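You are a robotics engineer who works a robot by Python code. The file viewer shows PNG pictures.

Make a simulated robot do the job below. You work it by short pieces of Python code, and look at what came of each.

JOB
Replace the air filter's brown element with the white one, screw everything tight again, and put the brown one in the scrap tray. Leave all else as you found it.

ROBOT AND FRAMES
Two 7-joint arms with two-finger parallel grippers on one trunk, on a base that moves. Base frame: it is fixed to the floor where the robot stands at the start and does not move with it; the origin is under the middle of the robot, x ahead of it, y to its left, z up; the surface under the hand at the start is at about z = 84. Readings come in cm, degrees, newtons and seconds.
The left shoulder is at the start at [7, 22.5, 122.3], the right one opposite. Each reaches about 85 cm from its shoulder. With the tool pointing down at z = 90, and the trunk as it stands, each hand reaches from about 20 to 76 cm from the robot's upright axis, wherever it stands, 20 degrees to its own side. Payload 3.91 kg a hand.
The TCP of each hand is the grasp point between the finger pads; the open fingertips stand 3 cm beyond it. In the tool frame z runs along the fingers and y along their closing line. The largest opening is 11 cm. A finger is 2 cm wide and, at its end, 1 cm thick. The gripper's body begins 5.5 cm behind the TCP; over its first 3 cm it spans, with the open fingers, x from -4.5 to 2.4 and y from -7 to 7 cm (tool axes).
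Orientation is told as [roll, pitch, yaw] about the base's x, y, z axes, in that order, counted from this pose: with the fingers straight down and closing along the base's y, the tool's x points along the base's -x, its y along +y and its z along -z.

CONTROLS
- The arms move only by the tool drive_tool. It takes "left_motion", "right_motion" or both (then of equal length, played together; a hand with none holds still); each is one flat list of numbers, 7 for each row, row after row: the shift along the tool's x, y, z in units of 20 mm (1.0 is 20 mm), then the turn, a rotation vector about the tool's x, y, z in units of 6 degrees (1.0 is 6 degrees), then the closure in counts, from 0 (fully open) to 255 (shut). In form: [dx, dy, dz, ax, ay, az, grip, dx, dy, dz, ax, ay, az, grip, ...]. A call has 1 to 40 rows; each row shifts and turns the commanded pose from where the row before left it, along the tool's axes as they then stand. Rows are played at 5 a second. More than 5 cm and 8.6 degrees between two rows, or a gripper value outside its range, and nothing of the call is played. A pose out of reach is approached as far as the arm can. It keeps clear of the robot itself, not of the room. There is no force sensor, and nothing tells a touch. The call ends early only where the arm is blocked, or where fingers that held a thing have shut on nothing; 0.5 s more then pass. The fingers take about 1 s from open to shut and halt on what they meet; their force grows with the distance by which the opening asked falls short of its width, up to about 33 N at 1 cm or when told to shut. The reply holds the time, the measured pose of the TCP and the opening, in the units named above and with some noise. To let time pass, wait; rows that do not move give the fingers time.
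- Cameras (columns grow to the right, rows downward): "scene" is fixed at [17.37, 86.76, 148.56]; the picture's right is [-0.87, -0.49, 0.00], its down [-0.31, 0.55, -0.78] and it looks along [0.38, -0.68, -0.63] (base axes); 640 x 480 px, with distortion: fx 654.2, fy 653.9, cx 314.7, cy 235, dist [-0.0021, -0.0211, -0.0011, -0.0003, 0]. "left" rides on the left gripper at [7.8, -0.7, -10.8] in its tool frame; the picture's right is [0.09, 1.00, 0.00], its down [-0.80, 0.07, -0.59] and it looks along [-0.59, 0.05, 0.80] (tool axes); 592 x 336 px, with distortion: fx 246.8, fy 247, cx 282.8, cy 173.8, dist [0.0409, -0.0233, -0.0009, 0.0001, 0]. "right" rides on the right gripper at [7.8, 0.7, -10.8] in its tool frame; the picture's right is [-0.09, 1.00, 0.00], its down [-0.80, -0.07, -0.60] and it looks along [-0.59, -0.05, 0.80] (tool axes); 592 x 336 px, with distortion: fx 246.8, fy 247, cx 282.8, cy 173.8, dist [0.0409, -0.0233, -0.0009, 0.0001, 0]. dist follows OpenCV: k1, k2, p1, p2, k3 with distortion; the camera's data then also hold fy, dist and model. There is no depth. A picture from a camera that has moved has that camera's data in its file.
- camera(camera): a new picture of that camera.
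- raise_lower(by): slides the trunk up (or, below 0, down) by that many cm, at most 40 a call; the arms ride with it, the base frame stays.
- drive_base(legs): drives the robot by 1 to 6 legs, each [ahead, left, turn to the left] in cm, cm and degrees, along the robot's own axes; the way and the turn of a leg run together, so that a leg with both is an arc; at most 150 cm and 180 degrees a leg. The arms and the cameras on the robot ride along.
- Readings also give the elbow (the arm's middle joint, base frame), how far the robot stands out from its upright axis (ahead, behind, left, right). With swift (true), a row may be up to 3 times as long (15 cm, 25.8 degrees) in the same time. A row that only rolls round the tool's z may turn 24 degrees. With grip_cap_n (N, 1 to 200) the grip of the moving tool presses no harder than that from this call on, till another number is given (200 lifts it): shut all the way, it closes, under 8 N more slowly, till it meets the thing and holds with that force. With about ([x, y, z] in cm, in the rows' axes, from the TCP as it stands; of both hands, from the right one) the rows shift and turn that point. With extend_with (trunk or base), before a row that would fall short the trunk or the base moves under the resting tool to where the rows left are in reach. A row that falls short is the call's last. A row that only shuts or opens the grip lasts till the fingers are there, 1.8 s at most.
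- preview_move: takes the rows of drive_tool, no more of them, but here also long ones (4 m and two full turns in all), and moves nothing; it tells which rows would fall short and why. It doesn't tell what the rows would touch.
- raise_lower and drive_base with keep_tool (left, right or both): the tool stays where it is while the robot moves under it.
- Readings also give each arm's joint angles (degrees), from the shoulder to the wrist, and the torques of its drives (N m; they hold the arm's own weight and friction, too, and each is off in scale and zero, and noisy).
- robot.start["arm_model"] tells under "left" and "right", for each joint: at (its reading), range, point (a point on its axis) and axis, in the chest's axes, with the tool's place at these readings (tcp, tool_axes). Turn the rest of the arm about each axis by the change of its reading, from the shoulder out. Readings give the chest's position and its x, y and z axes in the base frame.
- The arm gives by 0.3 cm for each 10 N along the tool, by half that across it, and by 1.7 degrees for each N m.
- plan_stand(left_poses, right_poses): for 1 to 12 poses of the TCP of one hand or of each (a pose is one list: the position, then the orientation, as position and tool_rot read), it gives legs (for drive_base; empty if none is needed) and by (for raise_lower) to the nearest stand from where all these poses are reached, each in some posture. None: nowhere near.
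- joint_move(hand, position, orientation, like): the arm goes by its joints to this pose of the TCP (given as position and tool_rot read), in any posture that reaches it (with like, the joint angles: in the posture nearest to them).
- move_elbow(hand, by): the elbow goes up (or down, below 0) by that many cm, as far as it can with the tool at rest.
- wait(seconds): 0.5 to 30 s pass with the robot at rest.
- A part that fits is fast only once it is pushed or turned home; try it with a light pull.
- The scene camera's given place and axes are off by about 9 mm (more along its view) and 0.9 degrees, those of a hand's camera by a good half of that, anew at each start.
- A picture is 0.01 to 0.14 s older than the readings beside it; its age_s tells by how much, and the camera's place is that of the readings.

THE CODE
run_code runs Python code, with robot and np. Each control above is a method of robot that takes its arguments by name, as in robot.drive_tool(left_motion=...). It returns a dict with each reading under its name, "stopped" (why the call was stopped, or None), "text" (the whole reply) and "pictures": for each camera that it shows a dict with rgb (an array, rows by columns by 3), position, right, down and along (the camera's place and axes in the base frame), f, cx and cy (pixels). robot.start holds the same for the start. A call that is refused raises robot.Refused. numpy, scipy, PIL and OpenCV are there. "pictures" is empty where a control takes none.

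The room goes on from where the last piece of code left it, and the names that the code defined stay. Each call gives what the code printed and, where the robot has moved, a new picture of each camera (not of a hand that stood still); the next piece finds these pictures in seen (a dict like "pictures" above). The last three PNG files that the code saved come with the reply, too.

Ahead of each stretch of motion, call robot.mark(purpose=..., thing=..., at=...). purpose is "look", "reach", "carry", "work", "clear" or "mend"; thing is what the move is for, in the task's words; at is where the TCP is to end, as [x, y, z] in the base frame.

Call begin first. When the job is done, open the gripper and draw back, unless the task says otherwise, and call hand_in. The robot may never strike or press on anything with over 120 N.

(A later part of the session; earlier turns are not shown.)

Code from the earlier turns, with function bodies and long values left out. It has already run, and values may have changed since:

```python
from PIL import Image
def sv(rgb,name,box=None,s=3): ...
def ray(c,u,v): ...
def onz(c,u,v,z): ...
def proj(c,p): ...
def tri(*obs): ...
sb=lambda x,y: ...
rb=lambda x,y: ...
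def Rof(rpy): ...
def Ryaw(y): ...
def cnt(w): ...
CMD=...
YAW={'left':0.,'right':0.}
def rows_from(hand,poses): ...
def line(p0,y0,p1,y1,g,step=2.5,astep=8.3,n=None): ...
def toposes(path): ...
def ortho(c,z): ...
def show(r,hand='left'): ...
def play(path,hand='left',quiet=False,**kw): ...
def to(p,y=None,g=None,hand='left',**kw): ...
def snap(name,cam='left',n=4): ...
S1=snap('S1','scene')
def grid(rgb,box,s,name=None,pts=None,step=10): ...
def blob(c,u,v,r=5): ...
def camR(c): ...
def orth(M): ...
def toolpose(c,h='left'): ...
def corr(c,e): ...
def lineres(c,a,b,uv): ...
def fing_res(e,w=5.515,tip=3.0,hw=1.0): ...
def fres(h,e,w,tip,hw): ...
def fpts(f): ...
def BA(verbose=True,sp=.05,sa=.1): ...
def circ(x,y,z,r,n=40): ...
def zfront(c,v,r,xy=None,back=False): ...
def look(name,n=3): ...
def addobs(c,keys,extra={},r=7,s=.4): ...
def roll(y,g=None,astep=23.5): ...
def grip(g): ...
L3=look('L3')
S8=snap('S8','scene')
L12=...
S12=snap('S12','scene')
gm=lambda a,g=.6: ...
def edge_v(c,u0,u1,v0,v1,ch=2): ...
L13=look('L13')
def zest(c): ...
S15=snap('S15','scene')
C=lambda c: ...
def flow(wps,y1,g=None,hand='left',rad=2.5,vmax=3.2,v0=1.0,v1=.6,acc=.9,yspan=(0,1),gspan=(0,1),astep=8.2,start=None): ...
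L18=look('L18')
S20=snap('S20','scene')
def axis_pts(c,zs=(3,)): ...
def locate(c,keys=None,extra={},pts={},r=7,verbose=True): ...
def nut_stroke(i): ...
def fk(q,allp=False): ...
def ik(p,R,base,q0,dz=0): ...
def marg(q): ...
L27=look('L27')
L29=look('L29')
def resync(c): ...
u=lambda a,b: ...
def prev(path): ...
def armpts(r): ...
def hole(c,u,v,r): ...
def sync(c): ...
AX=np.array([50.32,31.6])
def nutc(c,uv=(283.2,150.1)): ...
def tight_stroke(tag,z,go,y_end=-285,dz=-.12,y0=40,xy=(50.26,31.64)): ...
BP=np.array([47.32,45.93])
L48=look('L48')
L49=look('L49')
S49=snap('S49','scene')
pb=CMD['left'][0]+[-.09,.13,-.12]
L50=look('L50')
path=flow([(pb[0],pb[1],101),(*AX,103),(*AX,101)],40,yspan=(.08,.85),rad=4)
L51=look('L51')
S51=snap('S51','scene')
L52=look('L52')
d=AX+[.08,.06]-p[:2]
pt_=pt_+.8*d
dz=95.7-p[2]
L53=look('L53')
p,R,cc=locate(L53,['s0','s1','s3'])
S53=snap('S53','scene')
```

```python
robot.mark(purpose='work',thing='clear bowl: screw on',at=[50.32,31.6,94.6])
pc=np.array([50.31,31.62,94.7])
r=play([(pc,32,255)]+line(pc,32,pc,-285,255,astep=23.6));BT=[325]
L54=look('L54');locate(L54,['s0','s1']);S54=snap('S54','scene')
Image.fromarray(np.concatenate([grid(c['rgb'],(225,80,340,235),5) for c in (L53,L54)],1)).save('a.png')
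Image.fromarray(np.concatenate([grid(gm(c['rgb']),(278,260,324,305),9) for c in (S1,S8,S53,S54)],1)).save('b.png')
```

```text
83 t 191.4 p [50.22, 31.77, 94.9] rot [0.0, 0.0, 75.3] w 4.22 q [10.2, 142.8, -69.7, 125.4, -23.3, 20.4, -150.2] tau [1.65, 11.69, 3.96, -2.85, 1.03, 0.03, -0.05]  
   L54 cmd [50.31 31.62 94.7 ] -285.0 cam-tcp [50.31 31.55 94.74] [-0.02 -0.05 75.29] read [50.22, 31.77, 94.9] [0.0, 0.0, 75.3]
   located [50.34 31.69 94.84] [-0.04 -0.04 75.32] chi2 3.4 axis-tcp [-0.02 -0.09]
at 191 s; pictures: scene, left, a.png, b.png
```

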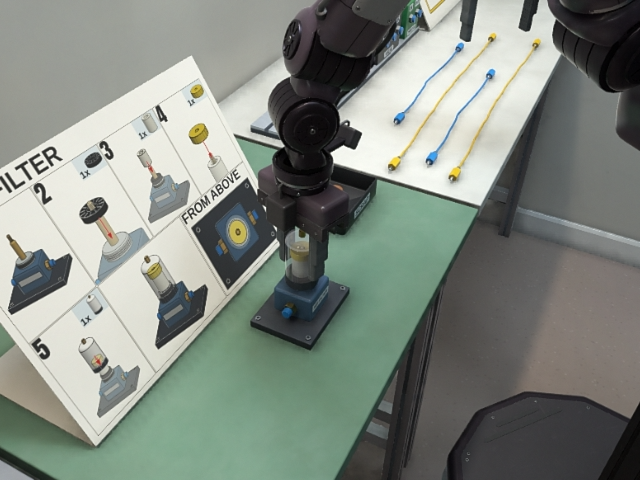

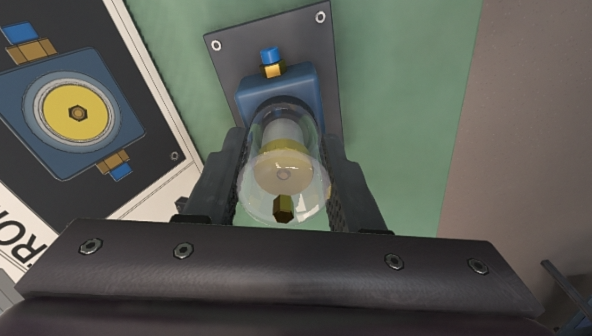

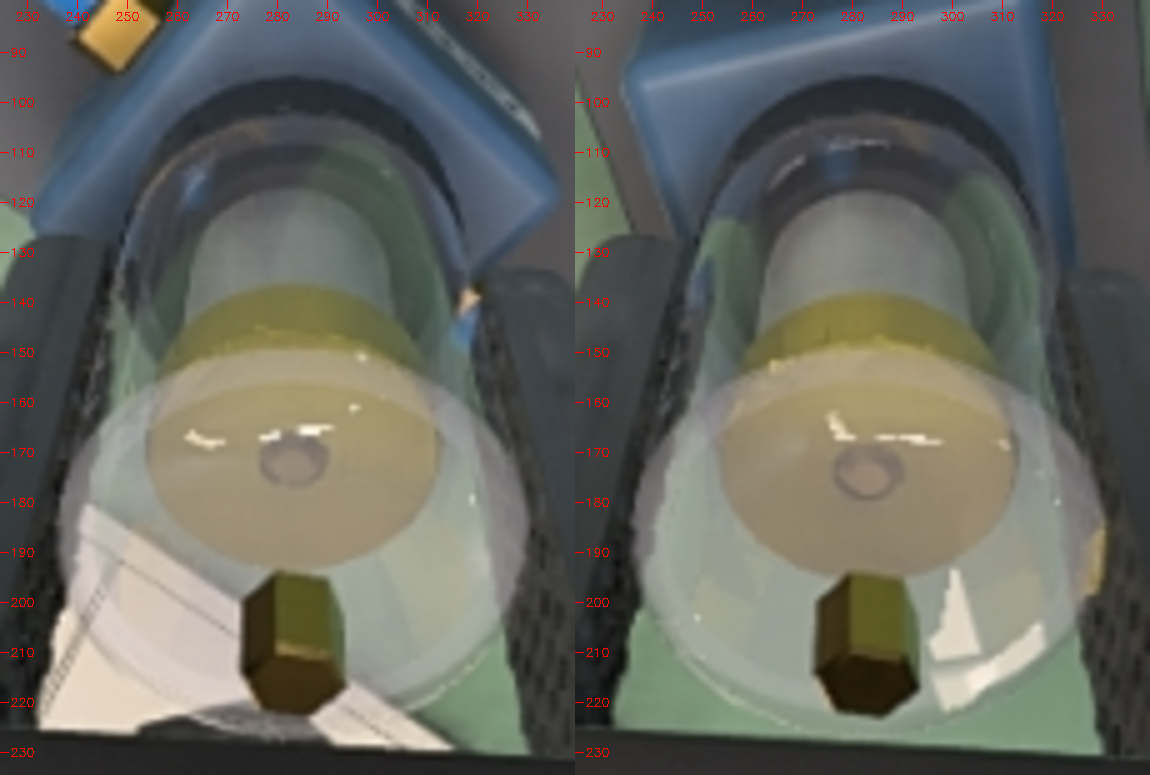

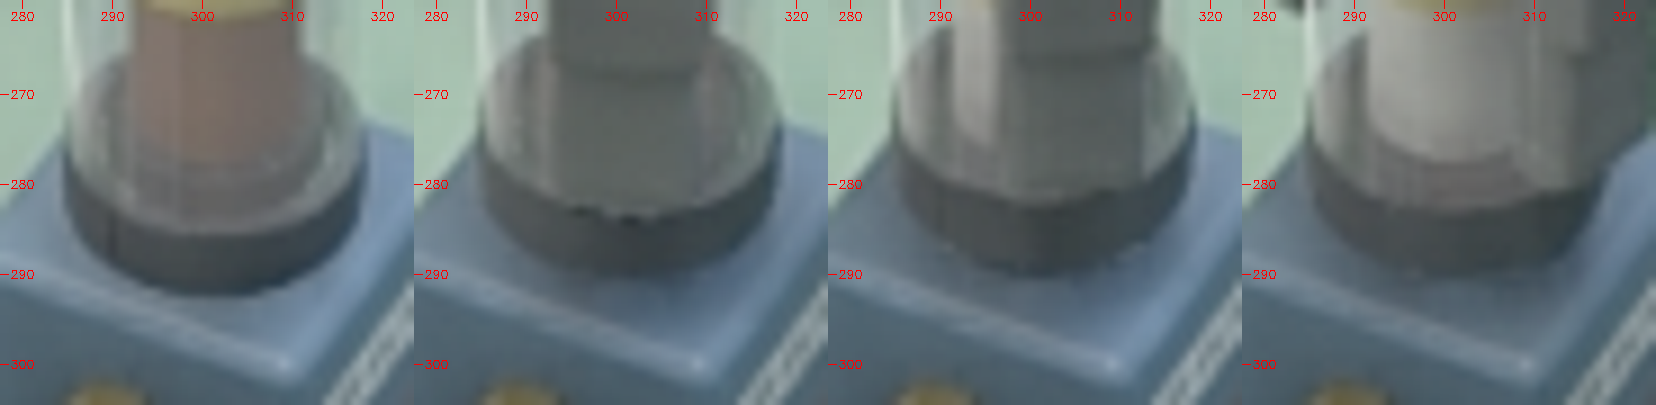

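```python
for i,z in enumerate((94.75,94.6)):
    r,a,b=tight_stroke(f'B{i}',z,cnt(5.8),dz=-.17,xy=(50.31,31.62));locate(b,['s0','s1']);BT.append(BT[-1]+325);print('total',BT[-1])
    if abs(r['left_joint torques'][6])>.25: break
S55=snap('S55','scene')
Image.fromarray(np.concatenate([grid(c['rgb'],(225,80,340,235),5) for c in (a,b,L3)],1)).save('a.png')
Image.fromarray(np.concatenate([grid(gm(c['rgb']),(278,260,324,305),9) for c in (S1,S54,S55)],1)).save('b.png')
```

```text
84 t 196.7 p [50.18, 31.52, 94.75] rot [0.4, -0.1, 40.0] w 4.23 q [55.5, 131.8, -79.2, 122.6, -64.8, 9.9, 161.1] tau [-0.19, 7.61, 8.16, -1.41, 1.41, 0.27, -0.12]  
   B0a cmd [50.31 31.62 94.75] 40 cam-tcp [50.37 31.55 94.64] [ 0.26  0.01 40.02] read [50.18, 31.52, 94.75] [0.4, -0.1, 40.0]
   located [50.32 31.59 94.71] [ 0.33 -0.06 40.04] chi2 3.1 axis-tcp [-0.    0.01]
85 t 200.1 p [50.28, 31.59, 94.58] rot [0.3, 0.0, 75.1] w 4.23 q [10.1, 142.4, -69.7, 125.5, -23.5, 20.0, -150.4] tau [2.29, 13.52, 4.23, -3.31, 0.86, -0.04, -0.11]  
   B0b cmd [50.31 31.62 94.58] -285.0 cam-tcp [50.25 31.64 94.64] [ 0.09 -0.1  75.06] read [50.28, 31.59, 94.58] [0.3, 0.0, 75.1]
   located [50.3  31.59 94.59] [ 0.18 -0.05 75.09] chi2 1.3 axis-tcp [0.01 0.  ]
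total 650
86 t 205.3 p [50.27, 31.59, 94.62] rot [0.6, 0.0, 40.2] w 4.25 q [56.8, 131.3, -80.0, 122.4, -65.6, 9.2, 161.0] tau [-0.36, 7.43, 8.44, -1.27, 1.12, 0.2, -0.01]  
   B1a cmd [50.31 31.62 94.6 ] 40 cam-tcp [50.32 31.54 94.6 ] [ 0.34 -0.05 40.19] read [50.27, 31.59, 94.62] [0.6, 0.0, 40.2]
   located [50.3  31.59 94.6 ] [ 0.47 -0.03 40.21] chi2 0.7 axis-tcp [0.01 0.01]
87 t 208.8 p [50.21, 31.59, 94.4] rot [0.1, 0.0, 74.9] w 4.25 q [10.1, 142.1, -69.6, 125.5, -23.6, 19.7, -150.5] tau [1.98, 13.37, 5.22, -2.98, 1.0, 0.15, -0.03]  
   B1b cmd [50.31 31.62 94.43] -285.0 cam-tcp [50.32 31.53 94.44] [ 0.03 -0.09 74.88] read [50.21, 31.59, 94.4] [0.1, 0.0, 74.9]
   located [50.3  31.59 94.41] [ 0.06 -0.06 74.92] chi2 1.9 axis-tcp [0.02 0.01]
total 975
at 209 s; pictures: scene, left, a.png, b.png
```

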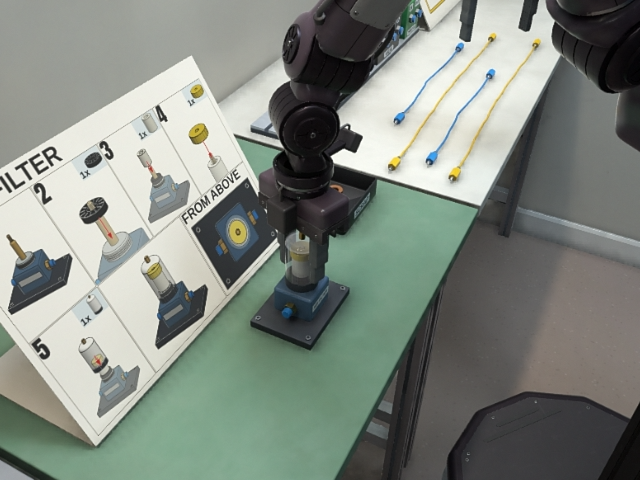

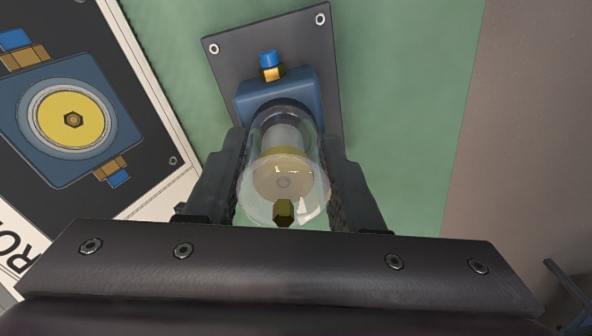

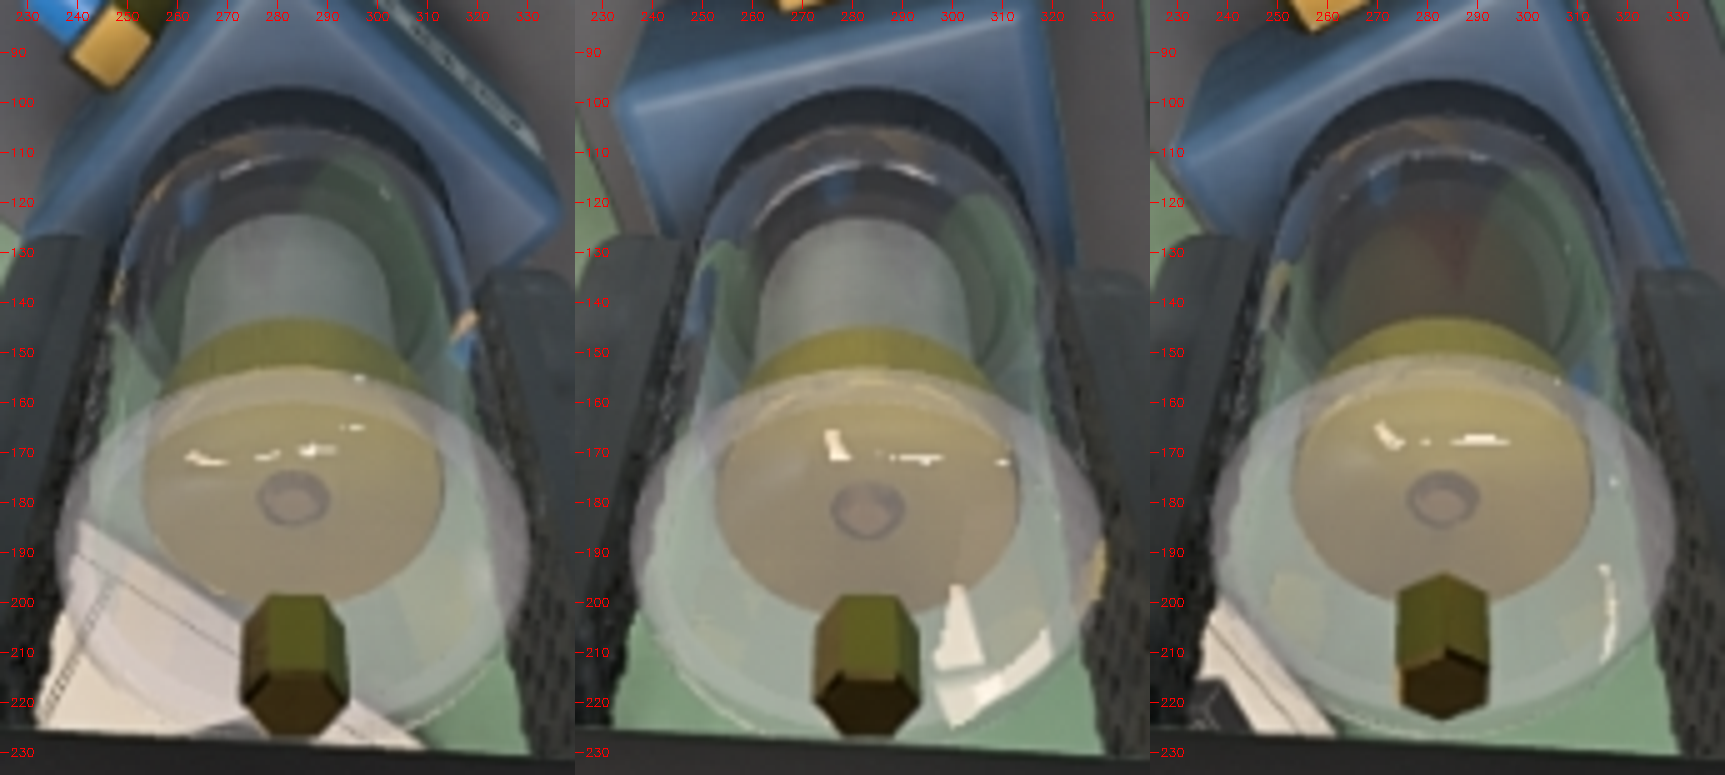

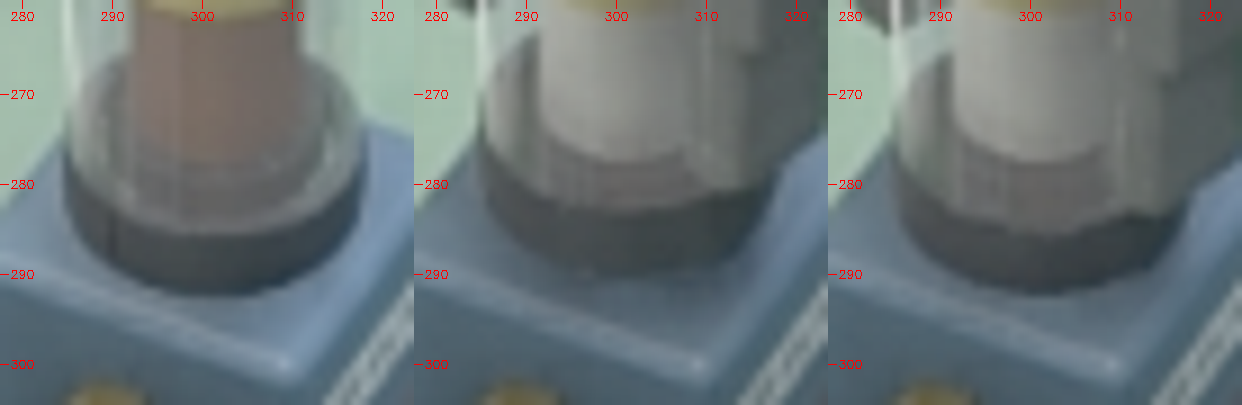

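```python
pc=np.array([50.31,31.62,94.5]);y=YAW['left'];go=cnt(5.8)
play([(pc,y,go),(pc,y,go)]+line(pc,y,pc,-60,go,astep=23.6)+[(pc,-60,255)])
B2a=look('B2a')
pu=pc+[0,0,-.08]
r=play([(pu,-68,255)]+line(pu,-68,pu,-135,255,astep=23.6));ims=[B2a]
for k in range(9):
    if r['left_joint torques'][6]<-.45: break
    r=play(roll(YAW['left']-15));ims.append(snap(f'B2_{k}'))
print('total',BT[-1]-60-YAW['left'])
Image.fromarray(np.concatenate([grid(c['rgb'],(265,165,301,232),6) for c in ims],1)).save('a.png')
```

```text
88 t 213.5 p [50.35, 31.59, 94.55] rot [0.0, 0.3, -60.0] w 4.23 q [43.5, 133.4, -75.9, 123.4, -55.0, 13.0, 63.9] tau [-0.61, 10.44, 7.49, -2.71, 0.66, -0.1, -0.06]  
   B2a cmd [50.31 31.62 94.5 ] -60 cam-tcp [50.21 31.36 94.59] [ -0.11   0.22 -60.05] read [50.35, 31.59, 94.55] [0.0, 0.3, -60.0]
89 t 214.7 p [50.12, 31.47, 94.54] rot [-0.1, 0.2, -134.6] w 4.23 q [33.6, 135.6, -73.7, 124.2, -46.1, 15.0, -8.2] tau [0.6, 10.58, 7.9, -3.23, 1.5, -0.2, -0.09]  
90 t 215.3 p [50.1, 31.49, 94.53] rot [-0.1, 0.2, -149.6] w 4.23 q [31.3, 136.2, -73.2, 124.4, -44.0, 15.5, -22.3] tau [-0.13, 10.67, 7.8, -3.75, 1.22, -0.2, -0.26]  
91 t 215.9 p [50.09, 31.51, 94.52] rot [-0.1, 0.2, -164.0] w 4.23 q [29.0, 136.8, -72.8, 124.5, -41.7, 16.1, -36.2] tau [0.2, 11.12, 7.92, -3.63, 1.33, -0.4, -0.36]  
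92 t 216.4 p [50.35, 31.61, 94.54] rot [-0.1, 0.1, -178.4] w 4.29 q [27.7, 137.2, -72.4, 124.6, -40.5, 16.4, -50.0] tau [-0.04, 10.79, 5.93, -1.22, 0.76, 0.15, -0.8]  
total 1095.0
at 216 s; pictures: scene, left, a.png
```

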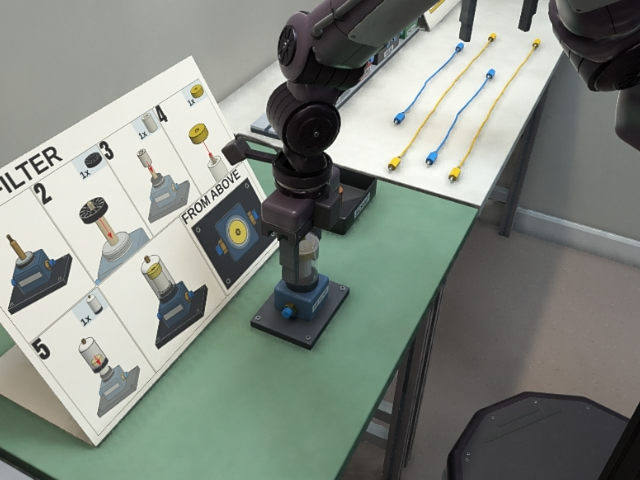

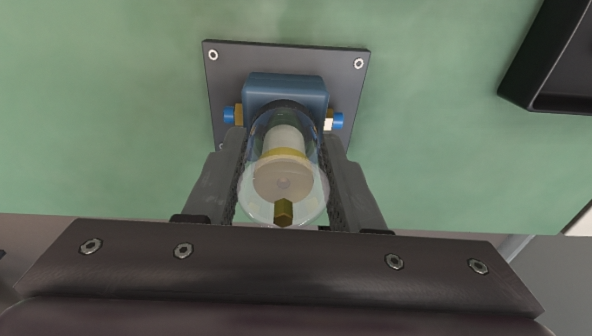

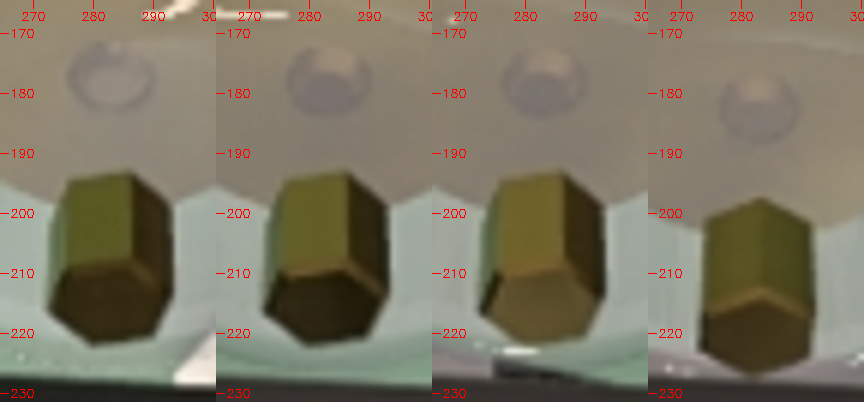

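```python
robot.mark(purpose='clear',thing='air filter',at=[48,22,107])
CMD['left'][1]=Rof([0,0,-179.5])
r=play([(pu,-178.5,cnt(7))]*2)
path=flow([(50.31,31.62,104),(48,22,107)],-160,0,yspan=(.3,1),gspan=(0,.5),rad=3);prev(path)
r=play(path)
LF=look('LF');SF=snap('SF','scene')
print(r['text'])
Image.fromarray(np.concatenate([grid(c['rgb'],(240,155,385,355),5) for c in (S1,SF)],1)).save('a.png')
dd=np.abs(SF['rgb'].astype(float)-S1['rgb']).max(2);sv(np.repeat(np.clip(dd*3,0,255)[...,None],3,2),'b.png',None,1.6)
```

```text
93 t 217.6 p [50.24, 31.38, 94.33] rot [-0.5, -0.1, -178.9] w 7.03 q [27.2, 136.9, -72.0, 124.7, -40.8, 16.1, -50.2] tau [-0.85, 12.42, 5.46, -3.17, 0.0, 0.07, -0.06]  
9 every row is in reach
94 t 219.7 p [47.86, 21.78, 106.81] rot [-0.6, 0.1, -160.4] w 11.0 q [47.1, 139.4, -43.6, 138.7, -74.4, 30.2, -18.1] tau [-0.32, 8.34, 5.89, -4.58, 0.18, 0.03, -0.04]  
   LF cmd [ 48.  22. 107.] -160.0 cam-tcp [ 47.87  21.78 106.78] [  -0.62    0.07 -160.45] read [47.86, 21.78, 106.81] [-0.6, 0.1, -160.4]
clock: 219.7
left_position: [47.86, 21.78, 106.81]
left_tool_rot: [-0.6, 0.1, -160.4]
left_grip_width: 11.0
left_joint angles: [47.1, 139.4, -43.6, 138.7, -74.4, 30.2, -18.1]
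left_joint torques: [-0.32, 8.34, 5.89, -4.58, 0.18, 0.03, -0.04]
left_elbow: [23.47, 37.27, 138.06]
right_position: [44.56, -21.58, 109.01]
right_tool_rot: [-0.1, 0.1, -35.8]
right_grip_width: 11.01
right_joint angles: [136.7, -4.9, -119.4, 90.5, -55.0, 46.1, -172.2]
right_joint torques: [13.31, 5.82, 5.1, -5.36, 0.03, 0.08, 0.05]
right_elbow: [16.85, -33.36, 143.36]
left joints allow a turn about the tool's z of: [150.0, -190.0]
trunk travel left (down, up): [-71.8, 22.2]
robot x, y, heading: [4.36, -2.04, -35.7]
stands out: [48.3, 26.5, 54.1, 28.3]
chest position: [5.2, -2.23, 122.29]
chest axes: [[0.8113, -0.5847, -0.0026], [0.5847, 0.8113, -0.0022], [0.0034, 0.0003, 1.0]]
at 220 s; pictures: scene, left, a.png, b.png
```

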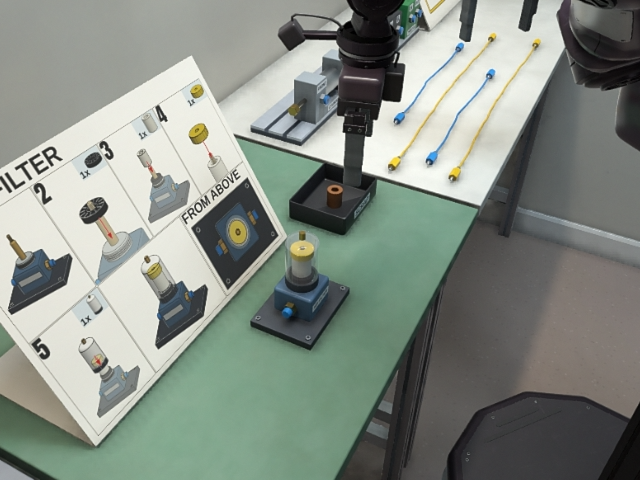

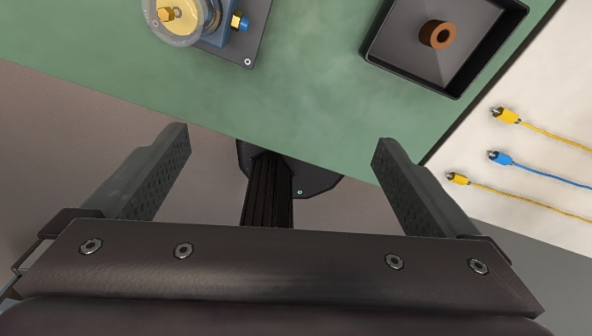

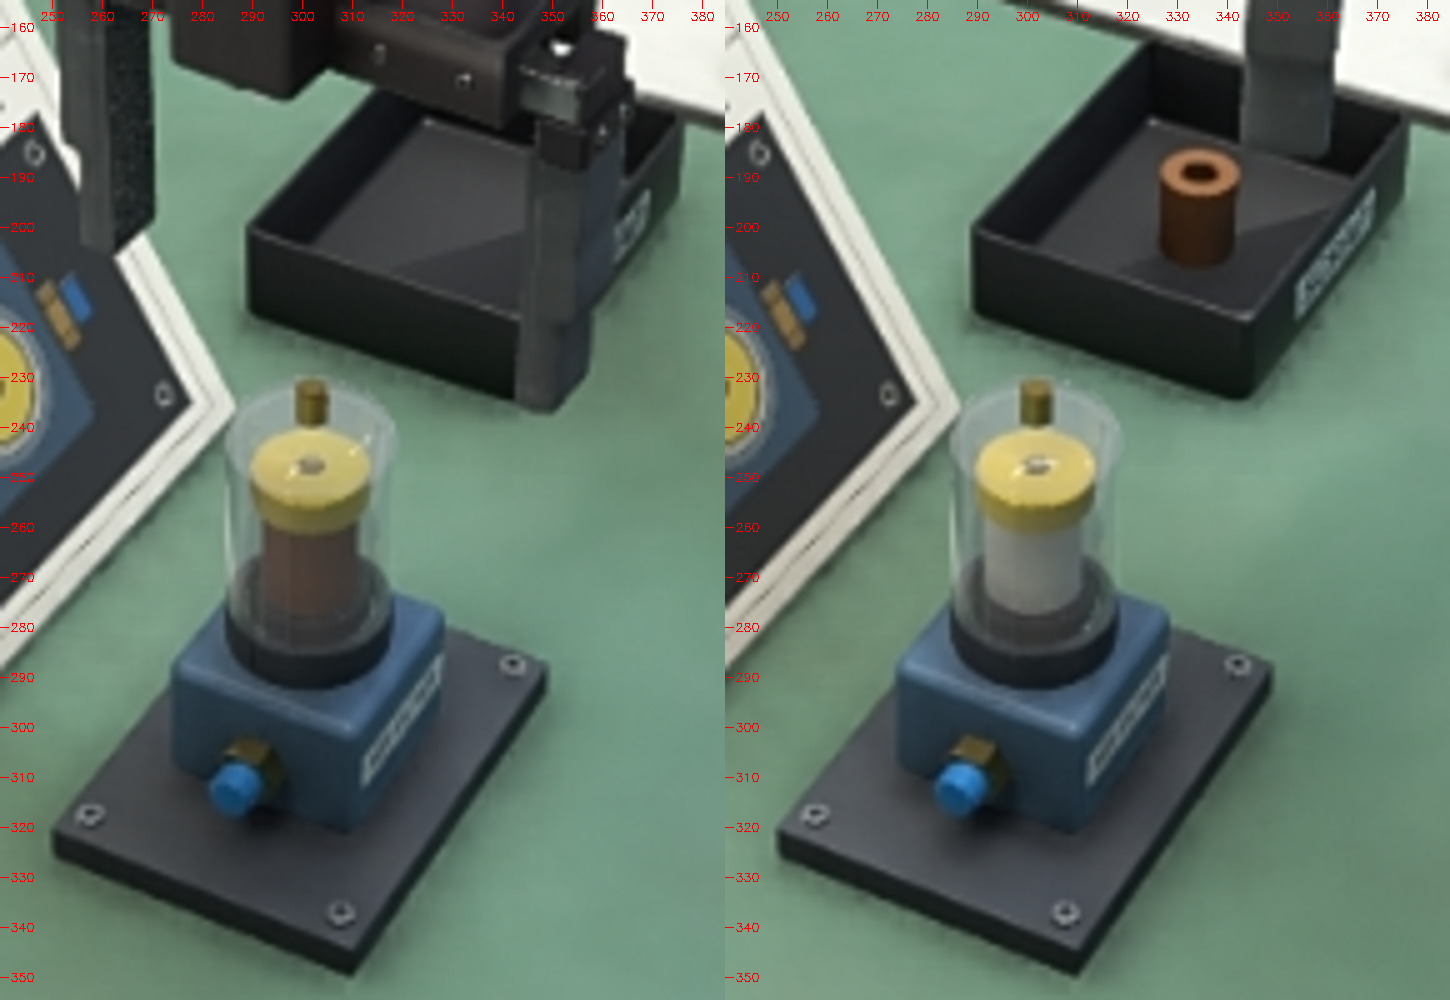

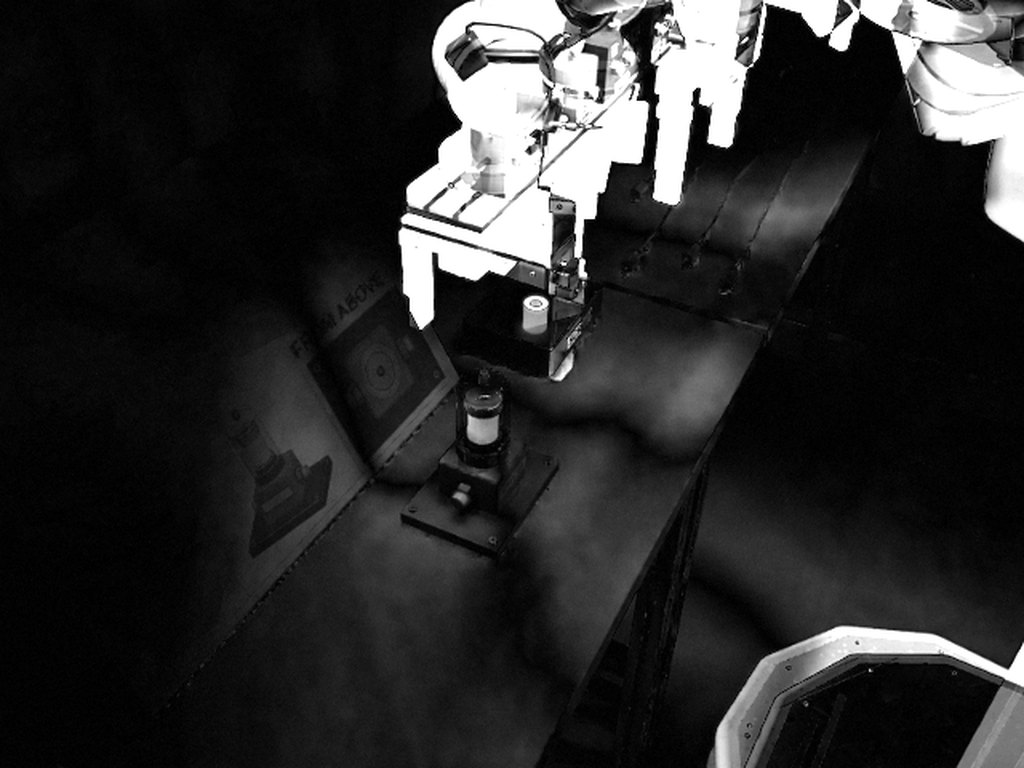

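Request:
hand_in()

```text
Handed in.
```

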